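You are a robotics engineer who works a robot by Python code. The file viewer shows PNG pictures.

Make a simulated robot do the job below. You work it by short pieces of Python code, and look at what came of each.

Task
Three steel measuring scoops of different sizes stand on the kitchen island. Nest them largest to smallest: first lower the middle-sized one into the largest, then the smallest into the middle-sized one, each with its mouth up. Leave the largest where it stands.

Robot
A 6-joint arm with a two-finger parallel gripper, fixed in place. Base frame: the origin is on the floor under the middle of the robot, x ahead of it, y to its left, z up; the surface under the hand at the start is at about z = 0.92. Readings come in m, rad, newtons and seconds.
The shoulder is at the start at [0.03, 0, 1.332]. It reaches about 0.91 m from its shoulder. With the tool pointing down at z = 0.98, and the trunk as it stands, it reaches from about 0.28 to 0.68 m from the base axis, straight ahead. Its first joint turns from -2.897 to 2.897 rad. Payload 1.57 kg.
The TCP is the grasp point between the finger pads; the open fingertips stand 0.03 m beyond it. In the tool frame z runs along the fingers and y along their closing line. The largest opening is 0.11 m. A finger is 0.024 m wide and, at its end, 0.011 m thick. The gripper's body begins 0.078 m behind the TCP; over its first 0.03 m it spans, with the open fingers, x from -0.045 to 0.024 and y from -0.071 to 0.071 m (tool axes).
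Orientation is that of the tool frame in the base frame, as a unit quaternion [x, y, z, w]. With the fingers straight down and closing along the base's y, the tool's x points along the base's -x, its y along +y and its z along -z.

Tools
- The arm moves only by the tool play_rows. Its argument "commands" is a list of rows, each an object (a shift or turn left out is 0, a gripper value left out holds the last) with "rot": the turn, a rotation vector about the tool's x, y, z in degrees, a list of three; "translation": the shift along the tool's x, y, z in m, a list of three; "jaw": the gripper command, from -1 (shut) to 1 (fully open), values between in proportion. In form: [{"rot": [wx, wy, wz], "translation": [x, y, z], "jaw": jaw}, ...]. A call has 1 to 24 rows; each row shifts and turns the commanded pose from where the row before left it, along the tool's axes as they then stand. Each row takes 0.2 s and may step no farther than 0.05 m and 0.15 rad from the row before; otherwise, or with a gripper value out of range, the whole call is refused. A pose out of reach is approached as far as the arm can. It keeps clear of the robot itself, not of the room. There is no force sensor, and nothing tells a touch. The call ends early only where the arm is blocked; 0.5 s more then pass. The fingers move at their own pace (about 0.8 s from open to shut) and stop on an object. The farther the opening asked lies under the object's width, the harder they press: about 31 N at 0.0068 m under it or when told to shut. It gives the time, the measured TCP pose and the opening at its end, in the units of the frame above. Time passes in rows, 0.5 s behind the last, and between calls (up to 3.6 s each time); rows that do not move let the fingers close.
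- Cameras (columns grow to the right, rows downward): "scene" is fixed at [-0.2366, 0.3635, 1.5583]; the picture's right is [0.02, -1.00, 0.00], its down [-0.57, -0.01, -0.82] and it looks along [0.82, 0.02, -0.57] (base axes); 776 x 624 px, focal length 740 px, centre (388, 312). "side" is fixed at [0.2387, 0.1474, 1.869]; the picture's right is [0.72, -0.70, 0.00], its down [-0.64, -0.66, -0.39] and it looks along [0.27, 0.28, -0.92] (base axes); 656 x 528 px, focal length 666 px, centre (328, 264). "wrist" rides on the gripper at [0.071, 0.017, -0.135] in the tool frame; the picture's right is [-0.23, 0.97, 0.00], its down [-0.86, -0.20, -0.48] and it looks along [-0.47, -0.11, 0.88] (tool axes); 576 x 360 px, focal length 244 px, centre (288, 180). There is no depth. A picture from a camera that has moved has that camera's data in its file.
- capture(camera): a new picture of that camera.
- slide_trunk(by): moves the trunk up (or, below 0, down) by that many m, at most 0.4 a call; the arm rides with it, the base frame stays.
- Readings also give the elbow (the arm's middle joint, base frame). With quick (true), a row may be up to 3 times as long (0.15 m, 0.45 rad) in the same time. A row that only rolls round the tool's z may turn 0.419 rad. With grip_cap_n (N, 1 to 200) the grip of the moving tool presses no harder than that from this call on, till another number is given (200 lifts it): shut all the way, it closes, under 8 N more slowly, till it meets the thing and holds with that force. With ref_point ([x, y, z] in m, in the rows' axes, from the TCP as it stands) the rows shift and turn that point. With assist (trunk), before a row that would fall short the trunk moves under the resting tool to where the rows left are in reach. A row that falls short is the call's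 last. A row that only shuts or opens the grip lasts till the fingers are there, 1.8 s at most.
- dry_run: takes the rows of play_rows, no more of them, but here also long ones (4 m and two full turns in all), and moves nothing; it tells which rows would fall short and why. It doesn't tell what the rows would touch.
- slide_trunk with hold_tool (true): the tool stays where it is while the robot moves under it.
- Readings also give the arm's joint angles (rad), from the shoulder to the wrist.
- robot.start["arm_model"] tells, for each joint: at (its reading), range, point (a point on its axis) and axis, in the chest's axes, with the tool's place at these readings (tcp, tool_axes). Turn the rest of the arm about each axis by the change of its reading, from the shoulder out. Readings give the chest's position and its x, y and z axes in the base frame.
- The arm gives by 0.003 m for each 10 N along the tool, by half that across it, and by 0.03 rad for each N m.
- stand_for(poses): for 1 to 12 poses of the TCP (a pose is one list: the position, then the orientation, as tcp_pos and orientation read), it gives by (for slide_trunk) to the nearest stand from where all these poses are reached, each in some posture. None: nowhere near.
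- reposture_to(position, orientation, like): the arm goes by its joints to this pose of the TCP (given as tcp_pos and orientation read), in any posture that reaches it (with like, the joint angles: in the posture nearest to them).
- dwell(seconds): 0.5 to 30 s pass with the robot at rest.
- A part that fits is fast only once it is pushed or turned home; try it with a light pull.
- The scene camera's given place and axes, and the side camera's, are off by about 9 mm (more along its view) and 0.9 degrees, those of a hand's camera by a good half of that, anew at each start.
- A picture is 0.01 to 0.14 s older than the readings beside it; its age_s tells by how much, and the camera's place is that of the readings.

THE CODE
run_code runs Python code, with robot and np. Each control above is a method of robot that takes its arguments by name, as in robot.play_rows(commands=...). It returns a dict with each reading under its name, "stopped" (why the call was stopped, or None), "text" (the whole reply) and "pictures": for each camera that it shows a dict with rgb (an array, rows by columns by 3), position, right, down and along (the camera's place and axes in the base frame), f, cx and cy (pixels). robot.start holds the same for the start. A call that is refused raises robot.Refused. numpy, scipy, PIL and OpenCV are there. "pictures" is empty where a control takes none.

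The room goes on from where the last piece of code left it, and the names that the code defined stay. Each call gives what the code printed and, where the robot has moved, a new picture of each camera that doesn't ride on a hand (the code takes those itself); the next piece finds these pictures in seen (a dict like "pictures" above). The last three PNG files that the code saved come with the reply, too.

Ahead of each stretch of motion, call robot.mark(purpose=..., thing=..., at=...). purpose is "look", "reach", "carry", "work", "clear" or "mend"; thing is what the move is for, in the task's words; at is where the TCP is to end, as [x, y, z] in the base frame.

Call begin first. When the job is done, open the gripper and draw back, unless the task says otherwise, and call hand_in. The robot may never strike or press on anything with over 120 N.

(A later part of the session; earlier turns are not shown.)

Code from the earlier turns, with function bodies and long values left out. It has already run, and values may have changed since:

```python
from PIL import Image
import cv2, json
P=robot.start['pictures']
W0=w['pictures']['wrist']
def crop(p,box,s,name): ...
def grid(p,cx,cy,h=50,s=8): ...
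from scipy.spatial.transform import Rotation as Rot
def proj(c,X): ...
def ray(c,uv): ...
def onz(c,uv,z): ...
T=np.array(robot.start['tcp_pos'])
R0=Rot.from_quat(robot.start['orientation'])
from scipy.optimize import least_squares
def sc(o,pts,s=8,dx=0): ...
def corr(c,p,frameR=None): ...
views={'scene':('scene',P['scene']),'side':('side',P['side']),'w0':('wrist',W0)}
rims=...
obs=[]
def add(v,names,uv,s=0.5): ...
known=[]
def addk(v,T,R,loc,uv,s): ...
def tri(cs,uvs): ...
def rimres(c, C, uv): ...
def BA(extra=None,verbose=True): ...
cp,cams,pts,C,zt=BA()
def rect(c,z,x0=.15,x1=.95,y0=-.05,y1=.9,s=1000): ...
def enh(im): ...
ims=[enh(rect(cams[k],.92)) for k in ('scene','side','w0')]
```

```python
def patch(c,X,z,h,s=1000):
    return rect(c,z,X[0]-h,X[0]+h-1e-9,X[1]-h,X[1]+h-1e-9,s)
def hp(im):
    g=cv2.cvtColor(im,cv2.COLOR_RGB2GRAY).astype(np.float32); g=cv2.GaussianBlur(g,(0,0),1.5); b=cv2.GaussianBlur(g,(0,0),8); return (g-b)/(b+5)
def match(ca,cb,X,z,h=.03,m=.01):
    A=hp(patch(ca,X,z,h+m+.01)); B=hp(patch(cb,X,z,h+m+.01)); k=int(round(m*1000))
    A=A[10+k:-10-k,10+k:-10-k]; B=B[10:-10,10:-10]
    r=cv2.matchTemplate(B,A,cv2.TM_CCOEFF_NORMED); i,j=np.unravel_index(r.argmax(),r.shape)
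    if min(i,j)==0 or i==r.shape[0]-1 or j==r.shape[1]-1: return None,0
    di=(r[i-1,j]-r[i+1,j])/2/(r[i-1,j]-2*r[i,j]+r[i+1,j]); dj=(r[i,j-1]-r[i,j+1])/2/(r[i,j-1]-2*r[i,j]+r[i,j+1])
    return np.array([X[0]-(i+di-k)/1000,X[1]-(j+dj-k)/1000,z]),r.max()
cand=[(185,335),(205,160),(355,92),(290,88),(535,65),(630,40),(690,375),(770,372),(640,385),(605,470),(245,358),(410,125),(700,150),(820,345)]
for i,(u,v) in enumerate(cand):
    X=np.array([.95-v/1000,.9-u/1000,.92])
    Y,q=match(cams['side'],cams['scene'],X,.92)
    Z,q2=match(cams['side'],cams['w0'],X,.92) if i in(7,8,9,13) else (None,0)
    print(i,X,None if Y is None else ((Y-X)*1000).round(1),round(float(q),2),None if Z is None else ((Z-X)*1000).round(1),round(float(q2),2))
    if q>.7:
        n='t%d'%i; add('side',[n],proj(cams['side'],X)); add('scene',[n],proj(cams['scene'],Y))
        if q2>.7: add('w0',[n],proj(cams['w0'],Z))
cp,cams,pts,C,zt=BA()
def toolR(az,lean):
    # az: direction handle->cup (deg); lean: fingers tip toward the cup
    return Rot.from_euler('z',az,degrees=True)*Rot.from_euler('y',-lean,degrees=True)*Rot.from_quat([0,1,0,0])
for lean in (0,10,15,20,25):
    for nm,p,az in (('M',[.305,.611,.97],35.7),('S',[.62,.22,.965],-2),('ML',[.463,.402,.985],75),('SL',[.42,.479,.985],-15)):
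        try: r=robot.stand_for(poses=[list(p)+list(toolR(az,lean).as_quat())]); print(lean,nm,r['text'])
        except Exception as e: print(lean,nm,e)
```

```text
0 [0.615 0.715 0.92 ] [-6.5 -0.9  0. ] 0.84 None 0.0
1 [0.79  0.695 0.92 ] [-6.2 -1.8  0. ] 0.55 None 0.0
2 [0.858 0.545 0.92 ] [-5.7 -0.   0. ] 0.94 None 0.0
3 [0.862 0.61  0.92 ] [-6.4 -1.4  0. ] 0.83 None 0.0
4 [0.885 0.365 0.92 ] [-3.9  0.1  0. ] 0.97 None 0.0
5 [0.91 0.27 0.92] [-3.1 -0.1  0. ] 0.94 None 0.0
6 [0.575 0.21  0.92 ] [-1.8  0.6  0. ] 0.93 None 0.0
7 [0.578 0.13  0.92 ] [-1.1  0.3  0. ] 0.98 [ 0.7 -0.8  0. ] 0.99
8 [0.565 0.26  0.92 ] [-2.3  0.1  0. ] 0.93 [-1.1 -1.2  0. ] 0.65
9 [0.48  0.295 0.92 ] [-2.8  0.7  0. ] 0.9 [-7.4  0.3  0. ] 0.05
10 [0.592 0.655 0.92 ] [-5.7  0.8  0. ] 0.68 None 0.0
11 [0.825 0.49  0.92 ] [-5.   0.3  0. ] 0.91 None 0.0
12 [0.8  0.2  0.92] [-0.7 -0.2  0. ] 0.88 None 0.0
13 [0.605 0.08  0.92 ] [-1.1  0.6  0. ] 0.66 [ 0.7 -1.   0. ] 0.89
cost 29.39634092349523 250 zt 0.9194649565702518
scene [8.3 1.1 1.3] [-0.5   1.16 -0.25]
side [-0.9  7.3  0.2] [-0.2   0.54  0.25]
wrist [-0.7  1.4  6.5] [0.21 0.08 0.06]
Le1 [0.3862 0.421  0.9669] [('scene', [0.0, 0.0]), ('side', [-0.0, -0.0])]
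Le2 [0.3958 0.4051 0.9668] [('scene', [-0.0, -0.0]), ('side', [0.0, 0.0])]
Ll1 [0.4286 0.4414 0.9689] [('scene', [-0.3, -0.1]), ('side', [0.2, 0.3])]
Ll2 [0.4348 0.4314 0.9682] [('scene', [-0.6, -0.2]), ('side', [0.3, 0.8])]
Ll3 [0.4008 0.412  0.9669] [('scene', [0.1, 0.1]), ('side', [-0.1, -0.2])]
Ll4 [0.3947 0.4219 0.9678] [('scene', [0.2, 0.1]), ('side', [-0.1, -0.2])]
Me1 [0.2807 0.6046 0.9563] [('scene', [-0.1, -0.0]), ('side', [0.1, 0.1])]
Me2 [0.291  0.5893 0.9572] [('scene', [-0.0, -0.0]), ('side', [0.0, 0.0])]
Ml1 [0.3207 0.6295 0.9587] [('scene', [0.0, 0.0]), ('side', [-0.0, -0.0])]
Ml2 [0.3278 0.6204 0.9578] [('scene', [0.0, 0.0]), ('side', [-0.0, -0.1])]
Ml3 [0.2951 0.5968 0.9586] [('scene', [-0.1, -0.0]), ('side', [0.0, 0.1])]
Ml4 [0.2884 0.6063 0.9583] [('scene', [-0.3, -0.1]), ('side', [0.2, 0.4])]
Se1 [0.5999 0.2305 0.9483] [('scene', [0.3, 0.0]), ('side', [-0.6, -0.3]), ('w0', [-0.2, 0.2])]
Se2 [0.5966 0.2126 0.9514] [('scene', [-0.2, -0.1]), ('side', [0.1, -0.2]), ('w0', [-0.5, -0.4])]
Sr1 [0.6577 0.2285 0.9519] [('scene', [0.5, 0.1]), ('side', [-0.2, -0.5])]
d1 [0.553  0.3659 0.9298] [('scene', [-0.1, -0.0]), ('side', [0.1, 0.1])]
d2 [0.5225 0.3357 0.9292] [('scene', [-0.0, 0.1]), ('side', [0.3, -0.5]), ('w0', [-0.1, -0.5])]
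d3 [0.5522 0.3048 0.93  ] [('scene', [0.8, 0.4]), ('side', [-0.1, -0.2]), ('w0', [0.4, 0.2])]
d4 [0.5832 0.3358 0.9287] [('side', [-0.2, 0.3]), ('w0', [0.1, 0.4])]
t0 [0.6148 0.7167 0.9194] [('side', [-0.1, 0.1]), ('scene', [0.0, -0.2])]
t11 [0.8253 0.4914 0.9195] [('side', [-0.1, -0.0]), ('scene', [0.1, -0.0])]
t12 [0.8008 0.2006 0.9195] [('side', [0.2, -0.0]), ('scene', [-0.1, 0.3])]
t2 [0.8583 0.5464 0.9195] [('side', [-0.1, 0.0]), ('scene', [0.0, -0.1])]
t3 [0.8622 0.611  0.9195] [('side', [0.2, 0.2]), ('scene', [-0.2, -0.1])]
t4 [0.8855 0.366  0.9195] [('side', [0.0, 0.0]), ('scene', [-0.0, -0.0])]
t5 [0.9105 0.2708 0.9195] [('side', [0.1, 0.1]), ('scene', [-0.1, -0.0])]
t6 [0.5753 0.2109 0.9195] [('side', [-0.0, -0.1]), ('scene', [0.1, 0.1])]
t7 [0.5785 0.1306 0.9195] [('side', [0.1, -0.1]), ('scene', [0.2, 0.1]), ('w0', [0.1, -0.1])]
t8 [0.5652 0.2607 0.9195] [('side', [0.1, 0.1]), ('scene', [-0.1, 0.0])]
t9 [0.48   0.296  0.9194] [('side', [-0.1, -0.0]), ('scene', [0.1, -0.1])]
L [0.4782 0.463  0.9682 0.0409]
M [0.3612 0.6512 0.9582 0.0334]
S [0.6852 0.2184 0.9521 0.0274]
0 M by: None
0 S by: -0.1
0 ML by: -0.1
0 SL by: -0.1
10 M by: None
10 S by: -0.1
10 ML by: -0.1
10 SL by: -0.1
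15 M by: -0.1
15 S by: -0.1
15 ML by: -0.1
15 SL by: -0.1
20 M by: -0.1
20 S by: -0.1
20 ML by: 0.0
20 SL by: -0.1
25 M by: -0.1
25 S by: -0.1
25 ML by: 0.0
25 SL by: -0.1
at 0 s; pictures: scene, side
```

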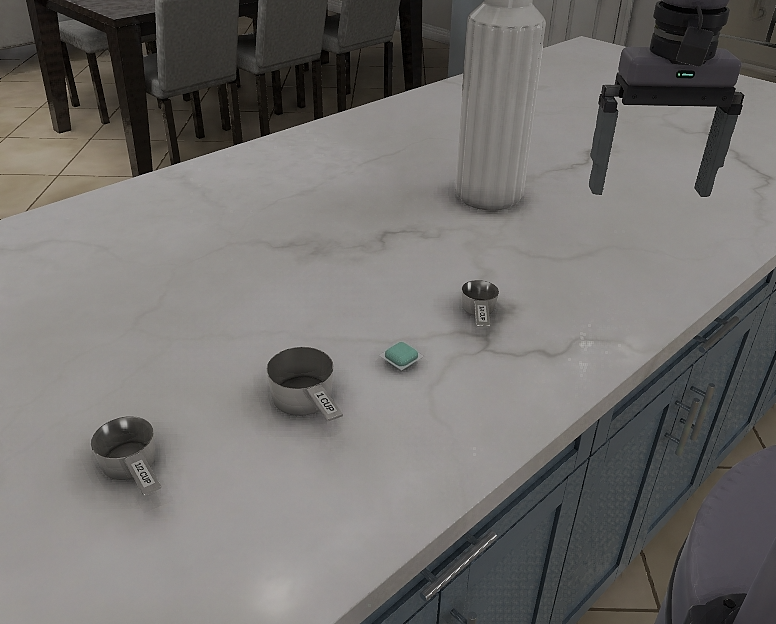

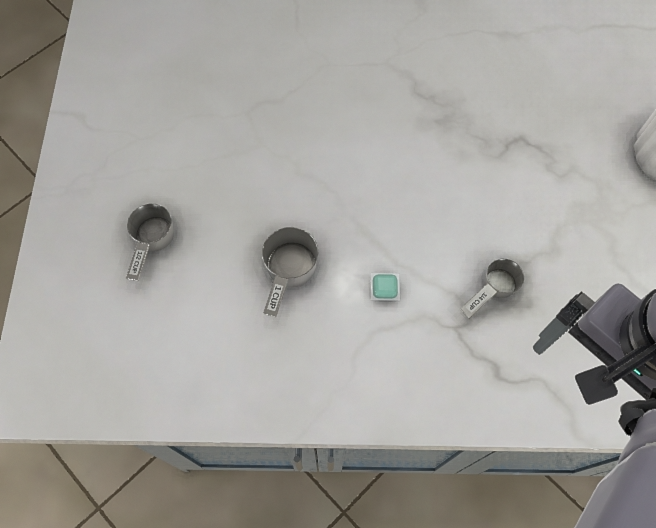

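```python
AM=robot.start['arm_model']; q0=np.array(AM['at']); JI=[0,1,3,4,5,6]; RG=np.array(AM['range'])
def fk(q,cz=1.332):
    p=np.array(AM['tcp']); R=Rot.from_matrix(np.array(AM['tool_axes']).T)
    for i in JI[::-1]:
        a=np.array(AM['axis'][i]); a=a/np.linalg.norm(a); o=np.array(AM['point'][i]); r=Rot.from_rotvec(a*(q[i]-q0[i]))
        p=o+r.apply(p-o); R=r*R
    return p+[0,0,cz],R
def ik(p,R,q,cz):
    def f(x):
        qq=q.copy(); qq[JI]=x; a,b=fk(qq,cz); return np.r_[a-p,.2*(b*R.inv()).as_rotvec()]
    s=least_squares(f,np.clip(q[JI],RG[JI,0]+1e-4,RG[JI,1]-1e-4),bounds=(RG[JI,0],RG[JI,1])); qq=q.copy(); qq[JI]=s.x; return qq,np.linalg.norm(s.fun)
from scipy.spatial.transform import Slerp
def follow(p0,Ra,p1,Rb,q,cz,n=8):
    sl=Slerp([0,1],Rot.concatenate([Ra,Rb])); em=0
    for t in np.linspace(0,1,n+1)[1:]:
        q,e=ik(np.array(p0)*(1-t)+np.array(p1)*t,sl(t),q,cz); em=max(em,e)
    return q,em
for cz in (1.332,1.25,1.2):
  for lean in (20,25,30):
    q=q0.copy(); pp,RR=T,R0; print('cz',cz,'lean',lean)
    for nm,p,az,dl in (('Mh',[.30,.607,1.05],35.7,0),('M',[.30,.607,.97],35.7,0),('ML',[.463,.402,.99],75,-8),('S',[.61,.22,.965],-2,0),('SL',[.415,.479,.99],-15,-8)):
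        Rn=toolR(az,lean+dl); q,e=follow(pp,RR,p,Rn,q,cz,5); pp,RR=p,Rn; print('  ',nm,q[JI].round(2),round(e,4))
```

```text
cz 1.332 lean 20
   Mh [-1.22  1.12  1.13 -0.52  0.73  0.66] 0.0
   M [-1.22  1.29  1.04 -0.54  0.63  0.74] 0.0
   ML [-0.7   1.11  1.36  0.09  0.59 -0.97] 0.0
   S [-0.42  1.18  1.35 -0.57  0.39  0.78] 0.0
   SL [-0.97  1.23  1.07 -0.52  0.92  1.18] 0.0
cz 1.332 lean 25
   Mh [-1.24  1.09  1.23 -0.67  0.6   0.88] 0.0
   M [-1.24  1.27  1.14 -0.74  0.51  1.  ] 0.0
   ML [-0.68  1.08  1.45  0.33  0.47 -1.15] 0.0
   S [-0.44  1.16  1.43 -0.96  0.29  1.23] 0.0
   SL [-1.    1.22  1.11 -0.65  0.89  1.33] 0.0
cz 1.332 lean 30
   Mh [-1.26  1.07  1.31 -0.9   0.51  1.17] 0.0
   M [-1.26  1.25  1.22 -1.04  0.44  1.35] 0.0
   ML [-0.65  1.07  1.52 -2.27 -0.39  1.88] 0.0
   S [-0.45  1.15  1.5  -1.56  0.28  1.85] 0.0
   SL [-1.04  1.22  1.14 -0.79  0.88  1.47] 0.0
cz 1.25 lean 20
   Mh [-1.22  0.98  1.14 -0.52  0.88  0.55] 0.0
   M [-1.22  1.12  1.13 -0.52  0.73  0.66] 0.0
   ML [-0.7   0.93  1.42  0.02  0.73 -0.95] 0.0
   S [-0.42  0.99  1.42 -0.49  0.5   0.64] 0.0
   SL [-0.97  1.07  1.13 -0.53  1.04  1.11] 0.0
cz 1.25 lean 25
   Mh [-1.24  0.94  1.25 -0.62  0.74  0.73] 0.0
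   M [-1.24  1.08  1.23 -0.67  0.6   0.88] 0.0
   ML [-0.68  0.91  1.5   0.2   0.6  -1.08] 0.0
   S [-0.44  0.97  1.51 -0.74  0.38  0.95] 0.0
   SL [-1.    1.06  1.17 -0.64  1.    1.24] 0.0
cz 1.25 lean 30
   Mh [-1.26  0.91  1.34 -0.78  0.63  0.96] 0.0
   M [-1.26  1.06  1.32 -0.9   0.51  1.16] 0.0
   ML [-0.65  0.89  1.58  0.45  0.5  -1.28] 0.0
   S [-0.45  0.96  1.58 -1.17  0.31  1.43] 0.0
   SL [-1.04  1.05  1.21 -0.77  0.98  1.37] 0.0
cz 1.2 lean 20
   Mh [-1.22  0.91  1.11 -0.52  0.99  0.48] 0.0
   M [-1.22  1.02  1.15 -0.52  0.82  0.59] 0.0
   ML [-0.7   0.84  1.41 -0.04  0.84 -0.96] 0.0
   S [-0.42  0.9   1.44 -0.46  0.59  0.56] 0.0
   SL [-0.97  0.98  1.13 -0.55  1.14  1.05] 0.0
cz 1.2 lean 25
   Mh [-1.24  0.86  1.22 -0.6   0.85  0.64] 0.0
   M [-1.24  0.99  1.25 -0.63  0.68  0.79] 0.0
   ML [-0.68  0.81  1.5   0.12  0.71 -1.05] 0.0
   S [-0.44  0.87  1.53 -0.64  0.46  0.8 ] 0.0
   SL [-1.    0.97  1.18 -0.65  1.1   1.17] 0.0
cz 1.2 lean 30
   Mh [-1.26  0.83  1.32 -0.72  0.72  0.83] 0.0
   M [-1.26  0.97  1.34 -0.82  0.58  1.03] 0.0
   ML [-0.65  0.79  1.58  0.33  0.59 -1.2 ] 0.0
   S [-0.45  0.85  1.61 -0.95  0.37  1.17] 0.0
   SL [-1.04  0.96  1.21 -0.76  1.07  1.29] 0.0
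at 0 s; pictures: none, as the robot has not moved
```

```python
def jw(w): return float(np.clip(-1+2*w/.11,-1,1))
cmd=[T.copy(),R0]
def mkrows(poses,jaws=None,start=None):
    p,R=start or cmd; rows=[]
    for i,(pn,Rn) in enumerate(poses):
        r={'translation':[float(v) for v in R.inv().apply(pn-p)],'rot':[float(v) for v in np.degrees((R.inv()*Rn).as_rotvec())]}
        if jaws is not None and jaws[i] is not None: r['jaw']=jaws[i]
        rows.append(r); p,R=pn,Rn
    return rows
def ease(n,a=.25):
    t=(np.arange(2000)+.5)/2000; v=np.minimum(1,np.minimum(t,1-t)/a); v=v*v*(3-2*v)*.85+.15; s=np.r_[0,np.cumsum(v)]; s/=s[-1]
    return np.interp(np.arange(1,n+1)/n,np.linspace(0,1,2001),s)
def bez(ctrl,Ra,Rb,n,rspan=(0,1),a=.25):
    from math import comb
    ctrl=np.array(ctrl,float); k=len(ctrl)-1; t=np.linspace(0,1,501)
    B=sum(comb(k,i)*(t**i*(1-t)**(k-i))[:,None]*ctrl[i] for i in range(k+1))
    L=np.r_[0,np.cumsum(np.linalg.norm(np.diff(B,axis=0),axis=1))]; L/=L[-1]
    sl=Slerp([0,1],Rot.concatenate([Ra,Rb])); out=[]
    for s in ease(n,a):
        p=np.array([np.interp(s,L,B[:,i]) for i in range(3)]); out.append((p,sl(float(np.clip((s-rspan[0])/(rspan[1]-rspan[0]),0,1)))))
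    return out
def stats(rows): print(len(rows),'max step',max(np.linalg.norm(r['translation']) for r in rows).round(4),'max rot',np.radians(max(np.linalg.norm(r['rot']) for r in rows)).round(3))
def pose(r): return np.array(r['tcp_pos']),Rot.from_quat(r['orientation'])
def play(poses,jaws=None,**kw):
    global last
    rows=mkrows(poses,jaws); stats(rows); r=robot.play_rows(commands=rows,**kw); cmd[0],cmd[1]=poses[-1]; last=r
    p,R=pose(r); print(r['text']); print('err mm',((p-cmd[0])*1000).round(1),'deg',np.degrees((R*cmd[1].inv()).as_rotvec()).round(2)); return r
def hdir(pts,C,n):
    e=(pts[n+'e1']+pts[n+'e2'])/2; d=C[n][:2]-e[:2]; return np.degrees(np.arctan2(d[1],d[0])),np.linalg.norm(d)
def grasp(Cn,az,lean,g=.070,tz=.018):
    R=toolR(az,lean); u=np.array([np.cos(np.radians(az)),np.sin(np.radians(az)),0])
    H=np.array(Cn[:3])-g*u-[0,0,.001]; return H-R.apply([0,0,tz]),R
for n in 'LMS': print(n,hdir(pts,C,n))
azM=hdir(pts,C,'M')[0]; G,RM=grasp(C['M'],azM,20); Hh=G-RM.apply([0,0,.06]); print(G,Hh)
path=bez([T,[.47,.36,1.17],Hh+[0,-.05,.08],Hh],R0,RM,18,(0,.92))
rows=mkrows(path); stats(rows)
print(robot.dry_run(commands=mkrows(path+[(G,RM)]))['text'])
```

```text
L (np.float64(29.803838618651582), np.float64(0.10048361304659072))
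M (np.float64(35.76099855856198), np.float64(0.09287747747089259))
S (np.float64(-2.0935010450374993), np.float64(0.08701683618823552))
[0.29940583 0.60674179 0.97410859] [0.28275365 0.59474909 1.03049015]
18 max step 0.0447 max rot 0.055
every row is in reach
at 0 s; pictures: scene, side
```

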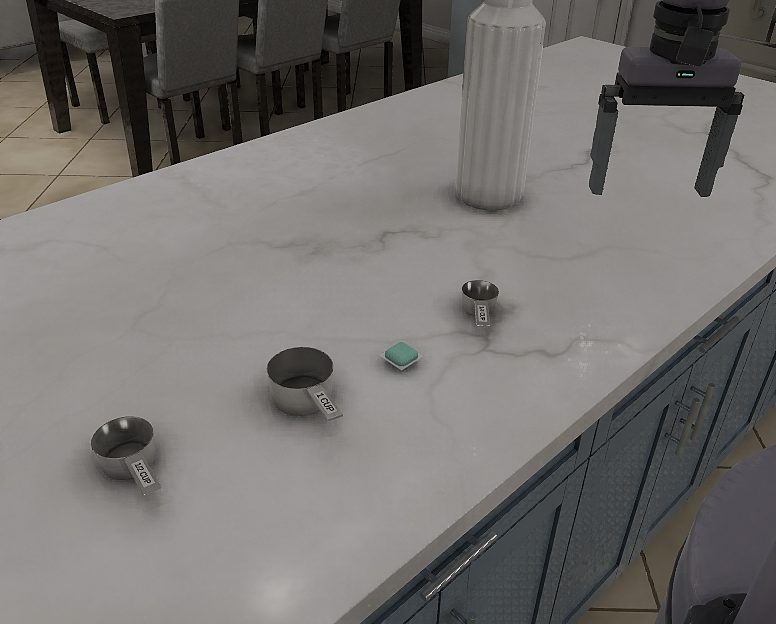

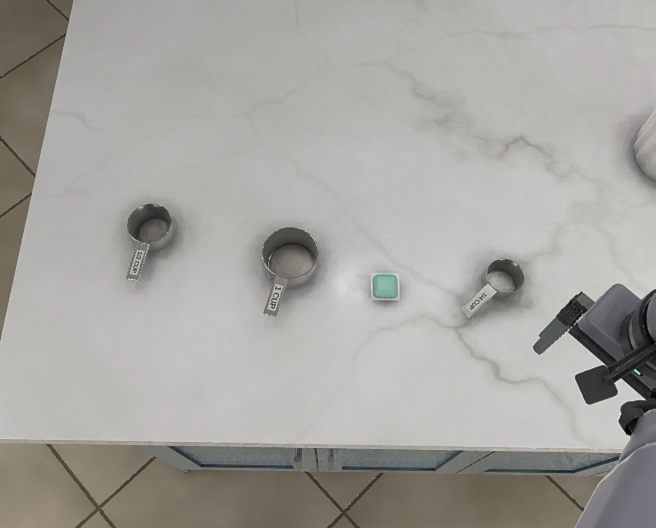

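```python
GL,RL=grasp(C['L']+[0,0,.008,0],78,12); GS,RS=grasp(C['S'],-2.1,15); GL2,RL2=grasp(C['L']+[0,0,.008,0],-18,6)
up=np.array([0,0,.07])
seq=[(Hh,RM),(G,RM),(G+up,RM),(GL+up,toolR(78,20)),(GL,RL),(GL+up,RL),(GS+up,RS),(GS,RS),(GS+up,RS),(GL2+up,toolR(-18,15)),(GL2,RL2),(GL2+up,RL2)]
print(robot.dry_run(commands=mkrows(seq))['text'])
q=q0.copy(); pp,RR=T,R0
for p,Rn in seq:
    q,e=follow(pp,RR,p,Rn,q,1.332,5); pp,RR=p,Rn; print(p.round(3),q[JI].round(2),round(e,4))
```

```text
every row is in reach
[0.283 0.595 1.03 ] [-1.24  1.11  1.23 -0.55  0.64  0.76] 0.0
[0.299 0.607 0.974] [-1.22  1.28  1.05 -0.54  0.64  0.74] 0.0
[0.299 0.607 1.044] [-1.22  1.13  1.13 -0.53  0.72  0.67] 0.0
[0.463 0.391 1.063] [-0.64  0.9   1.57  0.39  0.54 -1.31] 0.0
[0.463 0.391 0.993] [-0.68  1.09  1.4   0.12  0.59 -1.06] 0.0
[0.463 0.391 1.063] [-0.68  0.94  1.44  0.05  0.71 -1.04] 0.0
[0.611 0.221 1.039] [-0.41  1.04  1.32 -0.38  0.64  0.45] 0.0
[0.611 0.221 0.969] [-0.41  1.2   1.25 -0.39  0.54  0.51] 0.0
[0.611 0.221 1.039] [-0.41  1.04  1.32 -0.38  0.64  0.45] 0.0
[0.41  0.485 1.063] [-1.01  1.09  1.12 -0.61  1.04  1.24] 0.0
[0.41  0.485 0.993] [-0.95  1.26  0.99 -0.4   1.02  1.07] 0.0
[0.41  0.485 1.063] [-0.95  1.11  1.04 -0.43  1.12  1.03] 0.0
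at 0 s; pictures: scene, side
```

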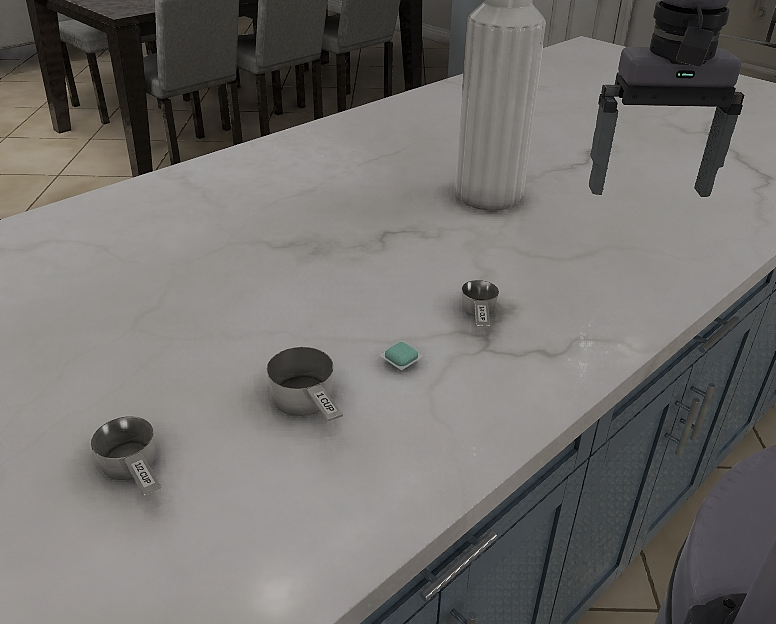

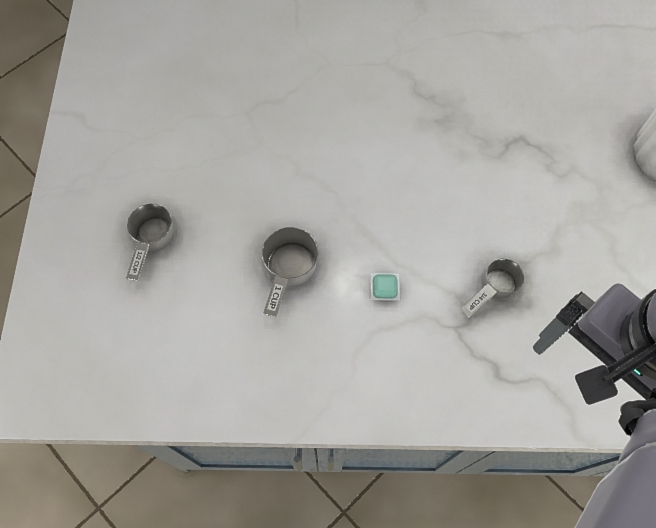

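```python
robot.mark(purpose='reach',thing='middle-sized scoop',at=[float(v) for v in Hh])
r=play(path,[None]*6+[jw(.052)]*12)
W1=robot.capture(camera='wrist')['pictures']['wrist']; T1,R1=pose(r); w1=r['grip_width']
Image.fromarray(W1['rgb']).resize((1728,1080),Image.BICUBIC).save('w.png')
```

```text
18 max step 0.0447 max rot 0.055
clock: 4.0
tcp_pos: [0.281, 0.5962, 1.0317]
orientation: [-0.302, 0.938, 0.052, 0.165]
grip_width: 0.0516
joint angles: [-1.246, 1.108, 0.0, 1.222, -0.552, 0.653, 0.757]
elbow: [0.1309, 0.3058, 1.453]
joints allow a turn about the tool's z of: [2.269, -3.665]
trunk travel left (down, up): [-0.325, 0.265]
chest position: [0.0003, -0.0004, 1.332]
chest axes: [[1.0, 0.0, 0.0], [0.0, 1.0, 0.0], [0.0, 0.0, 1.0]]
err mm [-1.8  1.5  1.2] deg [-0.15 -0.   -0.09]
at 4 s; pictures: scene, side, w.png
```

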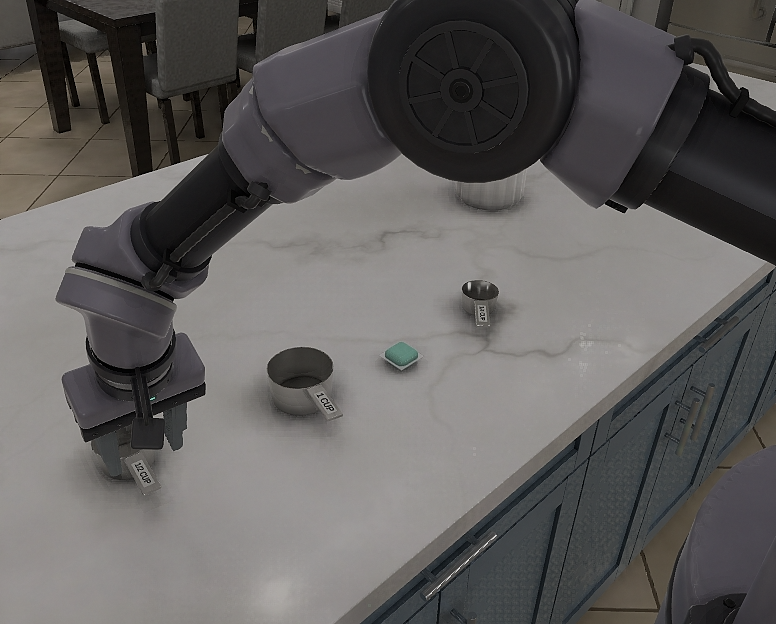

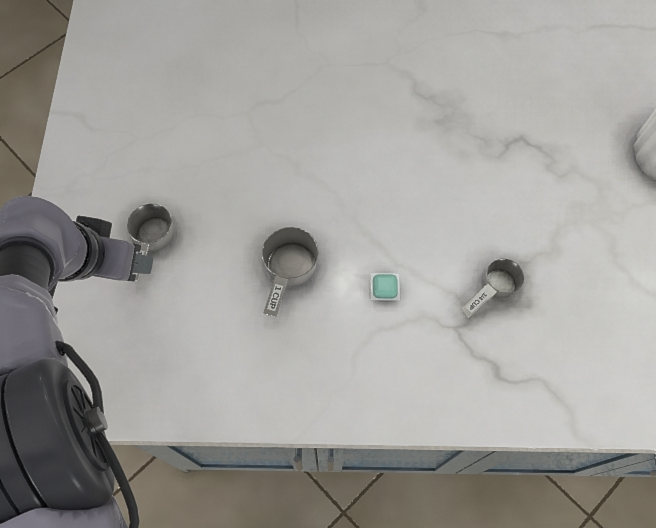

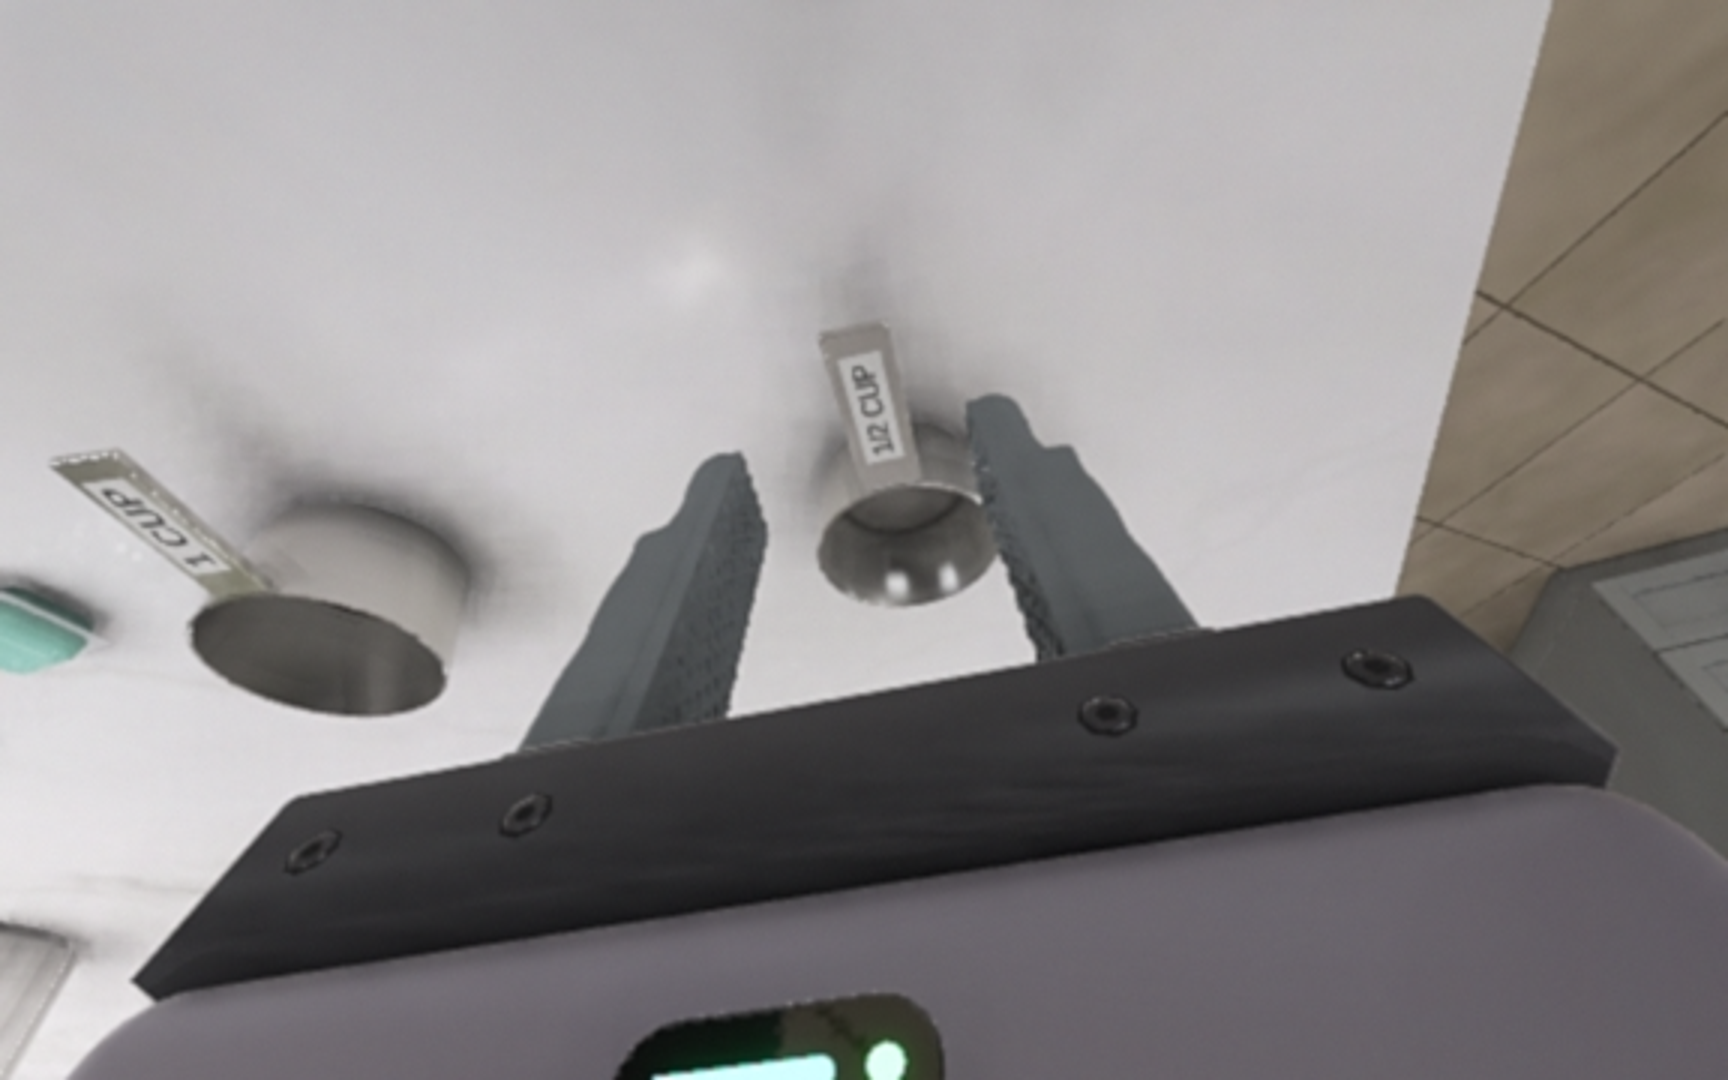

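```python
S1=dict(seen)
W1=robot.capture(camera='wrist')['pictures']['wrist']
print({a:b for a,b in W1.items() if a!='rgb'}, R1.inv().apply(W1['position']-T1), R0.inv().apply(W0['position']-T))
Image.fromarray(grid(W1,285,155,60,10)).save('a.png')
Image.fromarray(grid(W1,85,190,75,8)).save('b.png')
Image.fromarray(np.hstack([grid(S1['scene'],145,450),grid(S1['side'],130,250)])).save('c.png')
c=corr(W1,cp['wrist'])
for n in ['Me1','Me2','Ml1','Ml2','Ml3','Ml4','Le1','Le2','Ll1','Ll2','Ll3','Ll4','d1']: print(n,proj(c,pts[n]).round(1))
for sy in(1,-1):
  for x in(-.012,.012):
    for y in (w1/2,w1/2+.011):
      X=T1+R1.apply([x,sy*y,.03]); print(x,round(sy*y,3),proj(cams['scene'],X).round(1),proj(cams['side'],X).round(1),proj(c,X).round(1))
```

```text
{'position': array([0.1799, 0.5451, 1.134 ]), 'right': array([-0.3936,  0.9162,  0.075 ]), 'down': array([0.6366, 0.2128, 0.7413]), 'along': array([ 0.6632,  0.3394, -0.667 ]), 'f': 244.2, 'cx': 288.0, 'cy': 180.0, 'age_s': 0.045} [ 0.07037862  0.01722828 -0.1343419 ] [ 0.07133459  0.01708573 -0.13583459]
Me1 [[290.4 111.8]]
Me2 [[268.4 117.1]]
Ml1 [[297.6 155.9]]
Ml2 [[285.9 158.1]]
Ml3 [[275.2 124.6]]
Ml4 [[288.6 121.4]]
Le1 [[ 34.5 156.2]]
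Le2 [[ 13.4 159.5]]
Ll1 [[ 73.4 194.1]]
Ll2 [[ 62.3 195.4]]
Ll3 [[ 26.1 165.8]]
Ll4 [[ 38.2 164.3]]
d1 [[ 35.8 217.2]]
-0.012 0.026 [[111.  457.3]] [[107. 252.]] [[326.6 165.1]]
-0.012 0.037 [[100.  461.9]] [[ 99.5 250.8]] [[341.9 161.9]]
0.012 0.026 [[120.1 477. ]] [[104.  268.8]] [[321.  133.6]]
0.012 0.037 [[109.  481.8]] [[ 96.4 267.6]] [[337.3 129.9]]
-0.012 -0.026 [[160.7 436.5]] [[142.5 257.8]] [[257.6 179.6]]
-0.012 -0.037 [[170.9 432.3]] [[150.1 259.1]] [[243.4 182.6]]
0.012 -0.026 [[170.2 455.3]] [[139.5 274.7]] [[247.7 150. ]]
0.012 -0.037 [[180.5 450.9]] [[147.1 276. ]] [[232.7 153.4]]
at 4 s; pictures: a.png, b.png, c.png
```

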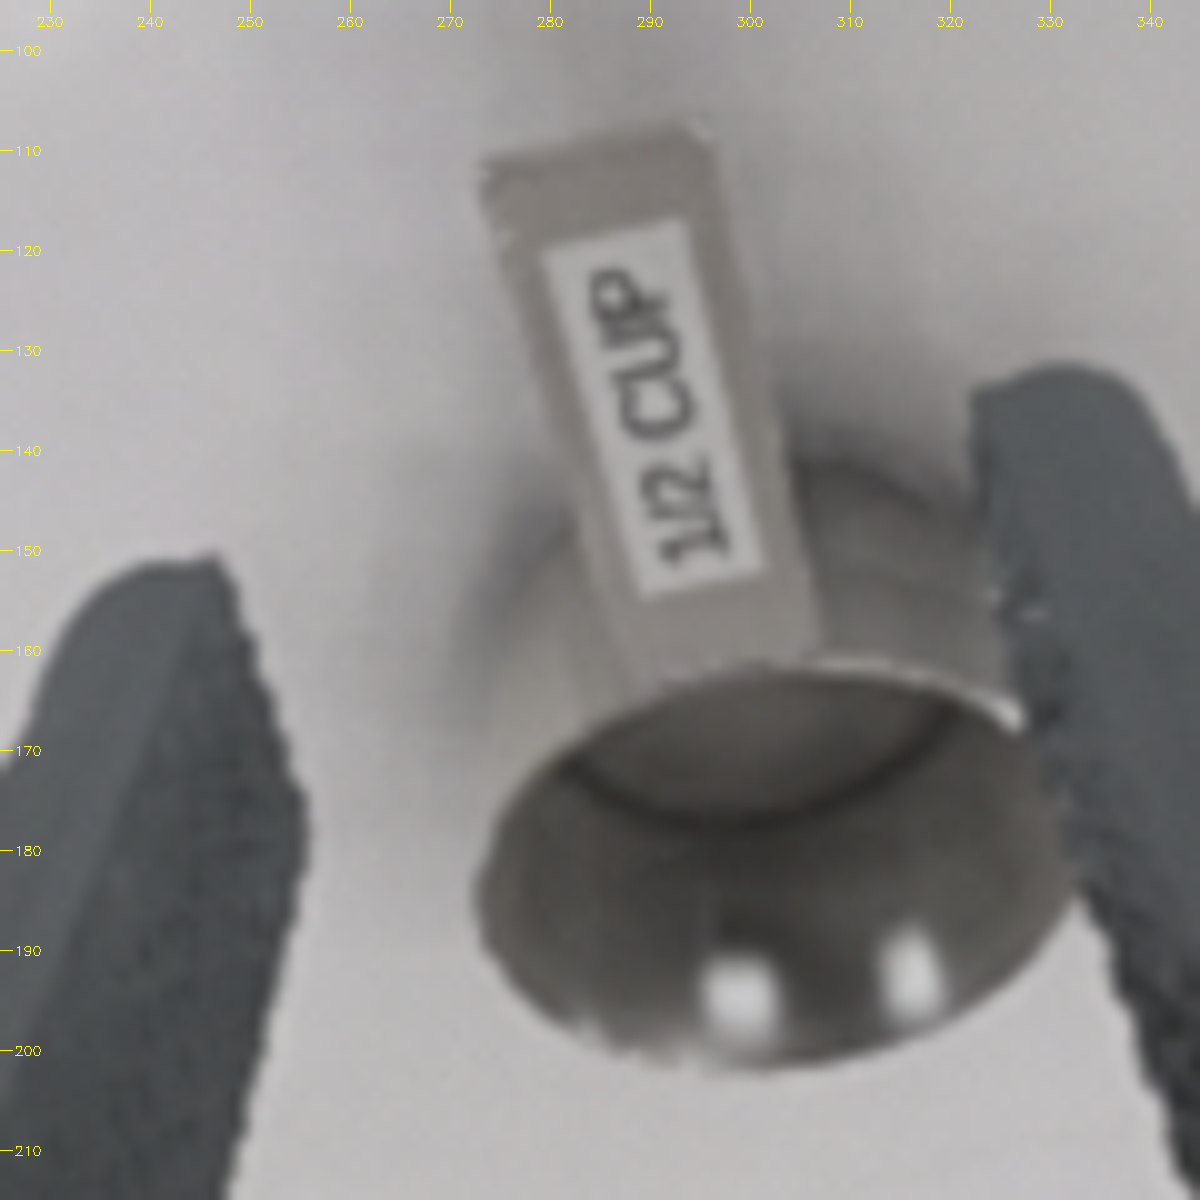

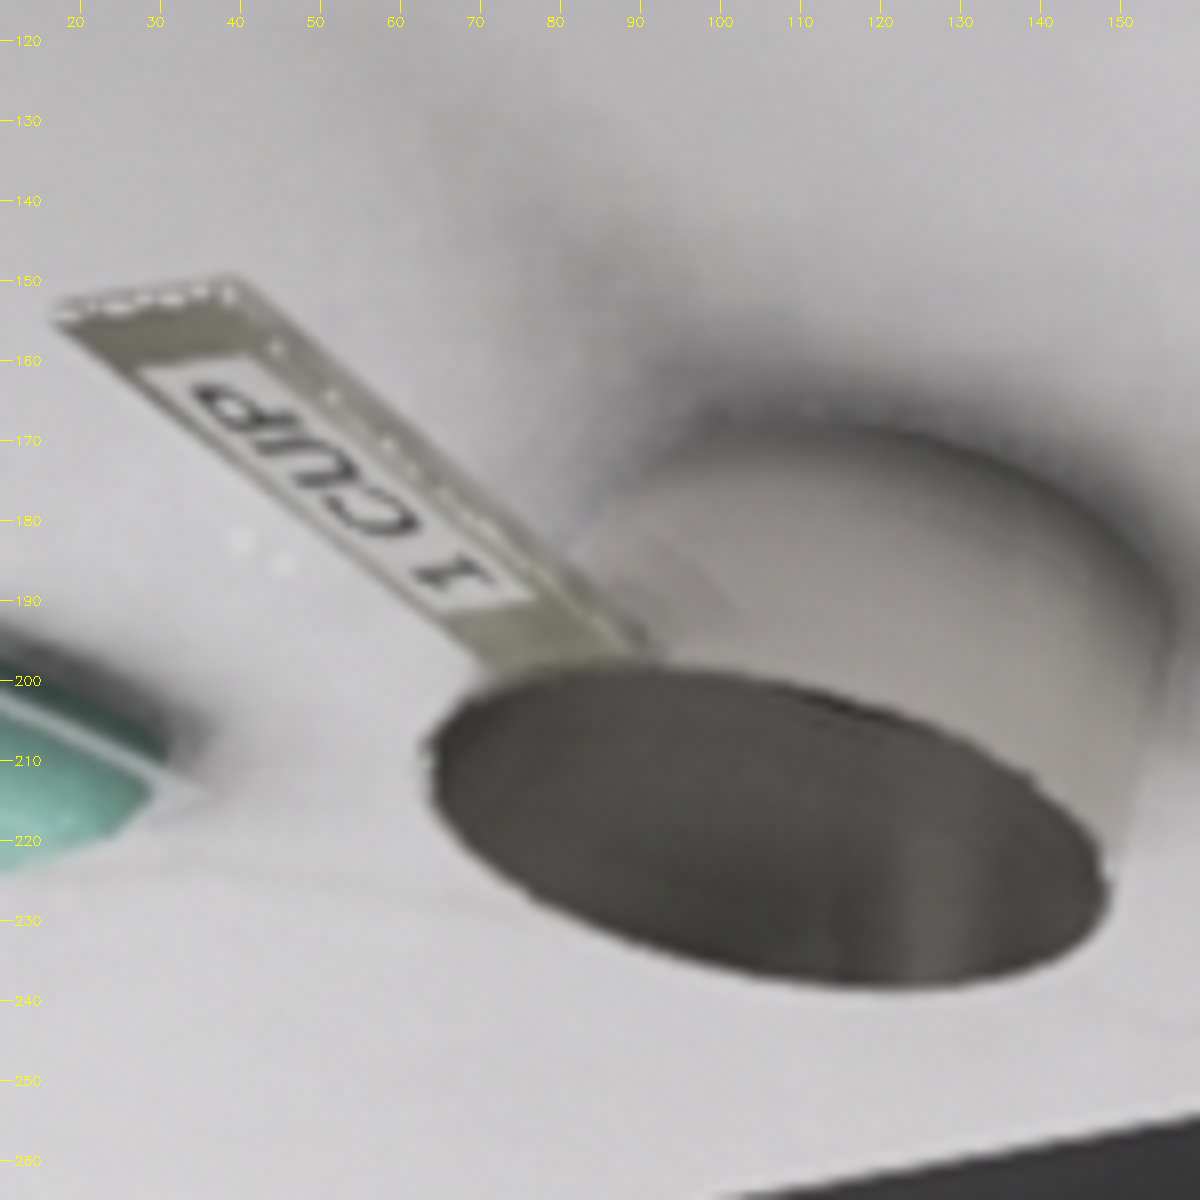

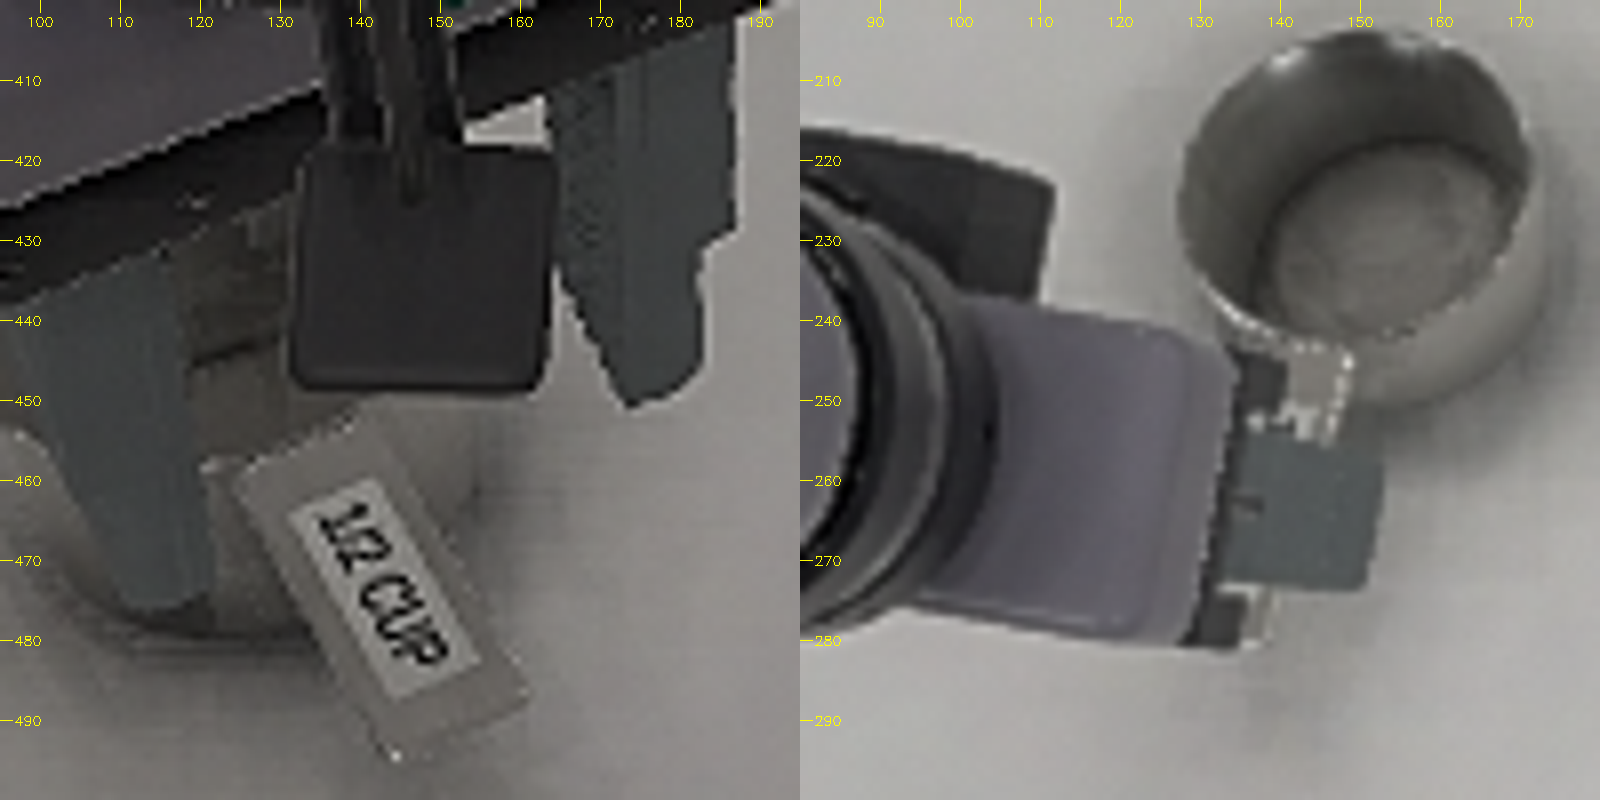

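```python
views['w1']=('wrist',W1)
o=(225,95)
add('w1',['Me1','Me2','Ml1','Ml2','Ml3','Ml4'],sc(o,[(712,137),(480,180),(763,570),(640,599),(542,251),(684,216)],10))
rims.append(('w1','M',sc(o,[(475,900),(500,815),(570,745),(660,692),(760,668),(870,664),(960,686),(1020,720),(1070,910),(1000,990),(880,1052),(760,1072),(640,1056),(540,1005),(490,950)],10)))
o=(10,115)
add('w1',['Le1','Le2','Ll1','Ll2','Ll3','Ll4','d1'],sc(o,[(232,293),(52,320),(537,602),(448,613),(135,368),(248,354),(212,797)],8),.7)
rims.append(('w1','L',sc(o,[(426,765),(450,712),(520,675),(640,664),(780,682),(900,714),(1030,777),(1095,845),(1110,895),(1080,945),(1000,982),(900,992),(760,978),(620,940),(510,885),(445,825)],8)))
for loc,uv in [((.012,w1/2,.03),(322.2,134)),((.012,-w1/2,.03),(246.7,150.3)),((-.012,-w1/2,.03),(256,177.5))]: addk('w1',T1,R1,loc,uv,2)
for loc,uv in [((.012,w1/2,.03),(121.5,473)),((.012,-w1/2,.03),(173.2,451.2)),((.012,-w1/2-.011,.03),(182.5,447)),((.012,w1/2+.011,.03),(111.5,477))]: addk('scene',T1,R1,loc,uv,1.5)
for loc,uv in [((.012,-w1/2-.011,.03),(150.5,274)),((-.012,-w1/2-.011,.03),(153.3,256.5))]: addk('side',T1,R1,loc,uv,1.5)
def flat(cams,pts,C,zt):
    return [[(pts[n][2]-C[n[0]][2])/.0008 for n in pts if n[0] in 'LMS' and n[0] in C]]
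cp,cams,pts,C,zt=BA(flat)
for v,X,uv,s in known: print(v,(proj(cams[v],X)[0]-uv).round(1))
for n in 'LMS': print(n,hdir(pts,C,n))
```

```text
cost 46.95913478855276 340 zt 0.9175395873672963
scene [ 8.3  2.1 -4.7] [-0.57  1.05 -0.44]
side [-1.4  5.  -4.4] [-0.39  0.4   0.05]
wrist [-1.2  1.9  5.3] [ 0.33  0.17 -0.23]
Le1 [0.3833 0.4225 0.9653] [('scene', [-0.2, -0.0]), ('side', [-0.1, -0.2]), ('w1', [-0.5, 0.1])]
Le2 [0.3926 0.4063 0.9657] [('scene', [-0.0, -0.2]), ('side', [-0.2, 0.0]), ('w1', [-0.1, 0.0])]
Ll1 [0.4263 0.4431 0.9666] [('scene', [-0.3, 0.0]), ('side', [0.4, 0.2]), ('w1', [0.0, -0.1])]
Ll2 [0.4324 0.4332 0.9662] [('scene', [-0.7, -0.2]), ('side', [0.3, 0.6]), ('w1', [-0.1, -0.0])]
Ll3 [0.3971 0.4126 0.9664] [('scene', [0.7, -0.1]), ('side', [-0.3, 0.3]), ('w1', [0.5, 0.2])]
Ll4 [0.3914 0.423  0.9663] [('scene', [0.4, 0.2]), ('side', [-0.2, -0.0]), ('w1', [0.2, 0.3])]
Me1 [0.2761 0.6067 0.9559] [('scene', [-0.6, -0.7]), ('side', [-0.3, -0.2]), ('w1', [-0.7, -0.5])]
Me2 [0.2865 0.5911 0.9561] [('scene', [-0.1, -0.2]), ('side', [-0.1, -0.0]), ('w1', [-0.1, -0.1])]
Ml1 [0.3166 0.6316 0.9566] [('scene', [0.1, 0.2]), ('side', [0.2, 0.1]), ('w1', [0.1, 0.2])]
Ml2 [0.3236 0.6222 0.9564] [('scene', [0.3, -0.2]), ('side', [0.1, -0.0]), ('w1', [0.4, -0.1])]
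Ml3 [0.2909 0.5985 0.9566] [('scene', [0.1, 0.2]), ('side', [0.2, 0.2]), ('w1', [0.2, 0.1])]
Ml4 [0.2838 0.6082 0.9565] [('scene', [-0.4, 0.2]), ('side', [0.2, 0.6]), ('w1', [-0.1, 0.3])]
Se1 [0.5977 0.231  0.9489] [('scene', [0.8, -0.8]), ('side', [-0.7, -0.1]), ('w0', [0.0, -0.0])]
Se2 [0.5955 0.2134 0.9499] [('scene', [-0.2, -0.2]), ('side', [0.0, -0.2]), ('w0', [-0.6, -0.4])]
Sr1 [0.6571 0.2296 0.95  ] [('scene', [0.5, 0.2]), ('side', [-0.2, -0.5])]
d1 [0.5503 0.367  0.9291] [('scene', [0.2, -0.3]), ('side', [-0.1, 0.3]), ('w1', [0.4, -0.1])]
d2 [0.5203 0.3368 0.9277] [('scene', [-0.0, 0.0]), ('side', [0.2, -0.5]), ('w0', [-0.2, -0.4])]
d3 [0.5503 0.3058 0.9285] [('scene', [0.9, 0.3]), ('side', [-0.2, -0.2]), ('w0', [0.3, 0.2])]
d4 [0.5812 0.3369 0.9278] [('side', [-0.2, 0.4]), ('w0', [0.2, 0.4])]
t0 [0.6113 0.7199 0.9175] [('side', [-0.1, 0.1]), ('scene', [0.0, -0.3])]
t11 [0.8238 0.4943 0.9175] [('side', [-0.1, -0.0]), ('scene', [0.1, -0.1])]
t12 [0.8007 0.202  0.9176] [('side', [0.2, -0.0]), ('scene', [-0.1, 0.3])]
t2 [0.8565 0.5497 0.9175] [('side', [-0.1, 0.0]), ('scene', [0.1, -0.1])]
t3 [0.8601 0.6145 0.9175] [('side', [0.1, 0.2]), ('scene', [-0.2, -0.2])]
t4 [0.8847 0.3685 0.9175] [('side', [0.0, 0.0]), ('scene', [-0.0, -0.1])]
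t5 [0.9104 0.2729 0.9175] [('side', [0.1, 0.1]), ('scene', [-0.1, -0.0])]
t6 [0.5743 0.2115 0.9175] [('side', [-0.0, -0.2]), ('scene', [0.1, 0.1])]
t7 [0.5777 0.1308 0.9176] [('side', [0.0, -0.2]), ('scene', [0.1, 0.2]), ('w0', [0.0, 0.0])]
t8 [0.5638 0.2615 0.9176] [('side', [0.1, 0.0]), ('scene', [-0.1, 0.1])]
t9 [0.478  0.2967 0.9175] [('side', [-0.1, -0.1]), ('scene', [0.1, -0.0])]
L [0.4758 0.4649 0.9662 0.0411]
M [0.3571 0.6537 0.9564 0.0335]
S [0.685  0.2195 0.9499 0.0275]
scene [ 0.9 -0.5]
scene [0.7 0.3]
scene [-0.2 -1. ]
scene [-1.  -0.5]
scene [-0.9 -0.3]
scene [-0.2  0.5]
side [1.  1.2]
side [-0.7  1.5]
w0 [-1.9  0.4]
w0 [-0.3  2.6]
w0 [2.6 0.5]
w0 [ 1.5 -1.2]
w1 [-0.8 -0. ]
w1 [ 1.8 -0.4]
w1 [2.  1.9]
scene [ 1.7 -0.3]
scene [-0.4  0.3]
scene [0.5 0.2]
scene [0.7 0.4]
side [-0.6  0.6]
side [-0.3  1.3]
L (np.float64(29.930862478553237), np.float64(0.10132132050859059))
M (np.float64(35.863981744355655), np.float64(0.0934923753003046))
S (np.float64(-1.7626328194523242), np.float64(0.08846370540862779))
at 4 s; pictures: none, as the robot has not moved
```

```python
Mc0=np.stack([W0['right'],W0['down'],W0['along']],1)
Rtrue0=Rot.from_matrix(np.array(AM['tool_axes']).T)
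camR=Rtrue0.inv()*Rot.from_matrix(Mc0); camp=np.array([.071,.017,-.135])
def pose_from_cam(W):
    R=Rot.from_matrix(np.stack([W['right'],W['down'],W['along']],1))*camR.inv(); return W['position']-R.apply(camp),R
pc,Rc=pose_from_cam(W1); print(pc,T1,np.degrees((Rc*R1.inv()).as_rotvec()),np.degrees((Rc*RM.inv()).as_rotvec()))
cmd[0]=(pc+T1)/2; cmd[1]=Rot.concatenate([Rc,R1]).mean()
azM=hdir(pts,C,'M')[0]; G,RM=grasp(C['M'],azM,20,g=.070,tz=.017); print(G)
path=bez([cmd[0],G-RM.apply([0,0,.03]),G],cmd[1],RM,5)
robot.mark(purpose='reach',thing='middle-sized scoop',at=[float(v) for v in G])
r=play(path+[path[-1]],[jw(.036)]*5+[-1])
W2=robot.capture(camera='wrist')['pictures']['wrist']; T2,R2=pose(r); w2=r['grip_width']
Image.fromarray(W2['rgb']).resize((1728,1080),Image.BICUBIC).save('w.png')
```

```text
[0.28137103 0.59669563 1.03106059] [0.281  0.5962 1.0317] [-0.03547606  0.11275128 -0.05464768] [-0.18349833  0.11184922 -0.14364118]
[0.29563911 0.60924429 0.97133457]
6 max step 0.016 max rot 0.001
clock: 6.1
tcp_pos: [0.2963, 0.6071, 0.9709]
orientation: [-0.304, 0.936, 0.055, 0.168]
grip_width: 0.0194
joint angles: [-1.229, 1.286, 0.0, 1.056, -0.55, 0.621, 0.752]
elbow: [0.144, 0.3226, 1.3946]
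joints allow a turn about the tool's z of: [2.269, -3.665]
trunk travel left (down, up): [-0.325, 0.265]
chest position: [0.0003, -0.0004, 1.332]
chest axes: [[1.0, 0.0, 0.0], [0.0, 1.0, 0.0], [0.0, 0.0, 1.0]]
err mm [ 0.7 -2.1 -0.4] deg [ 0.25 -0.27  0.13]
at 6 s; pictures: scene, side, w.png
```

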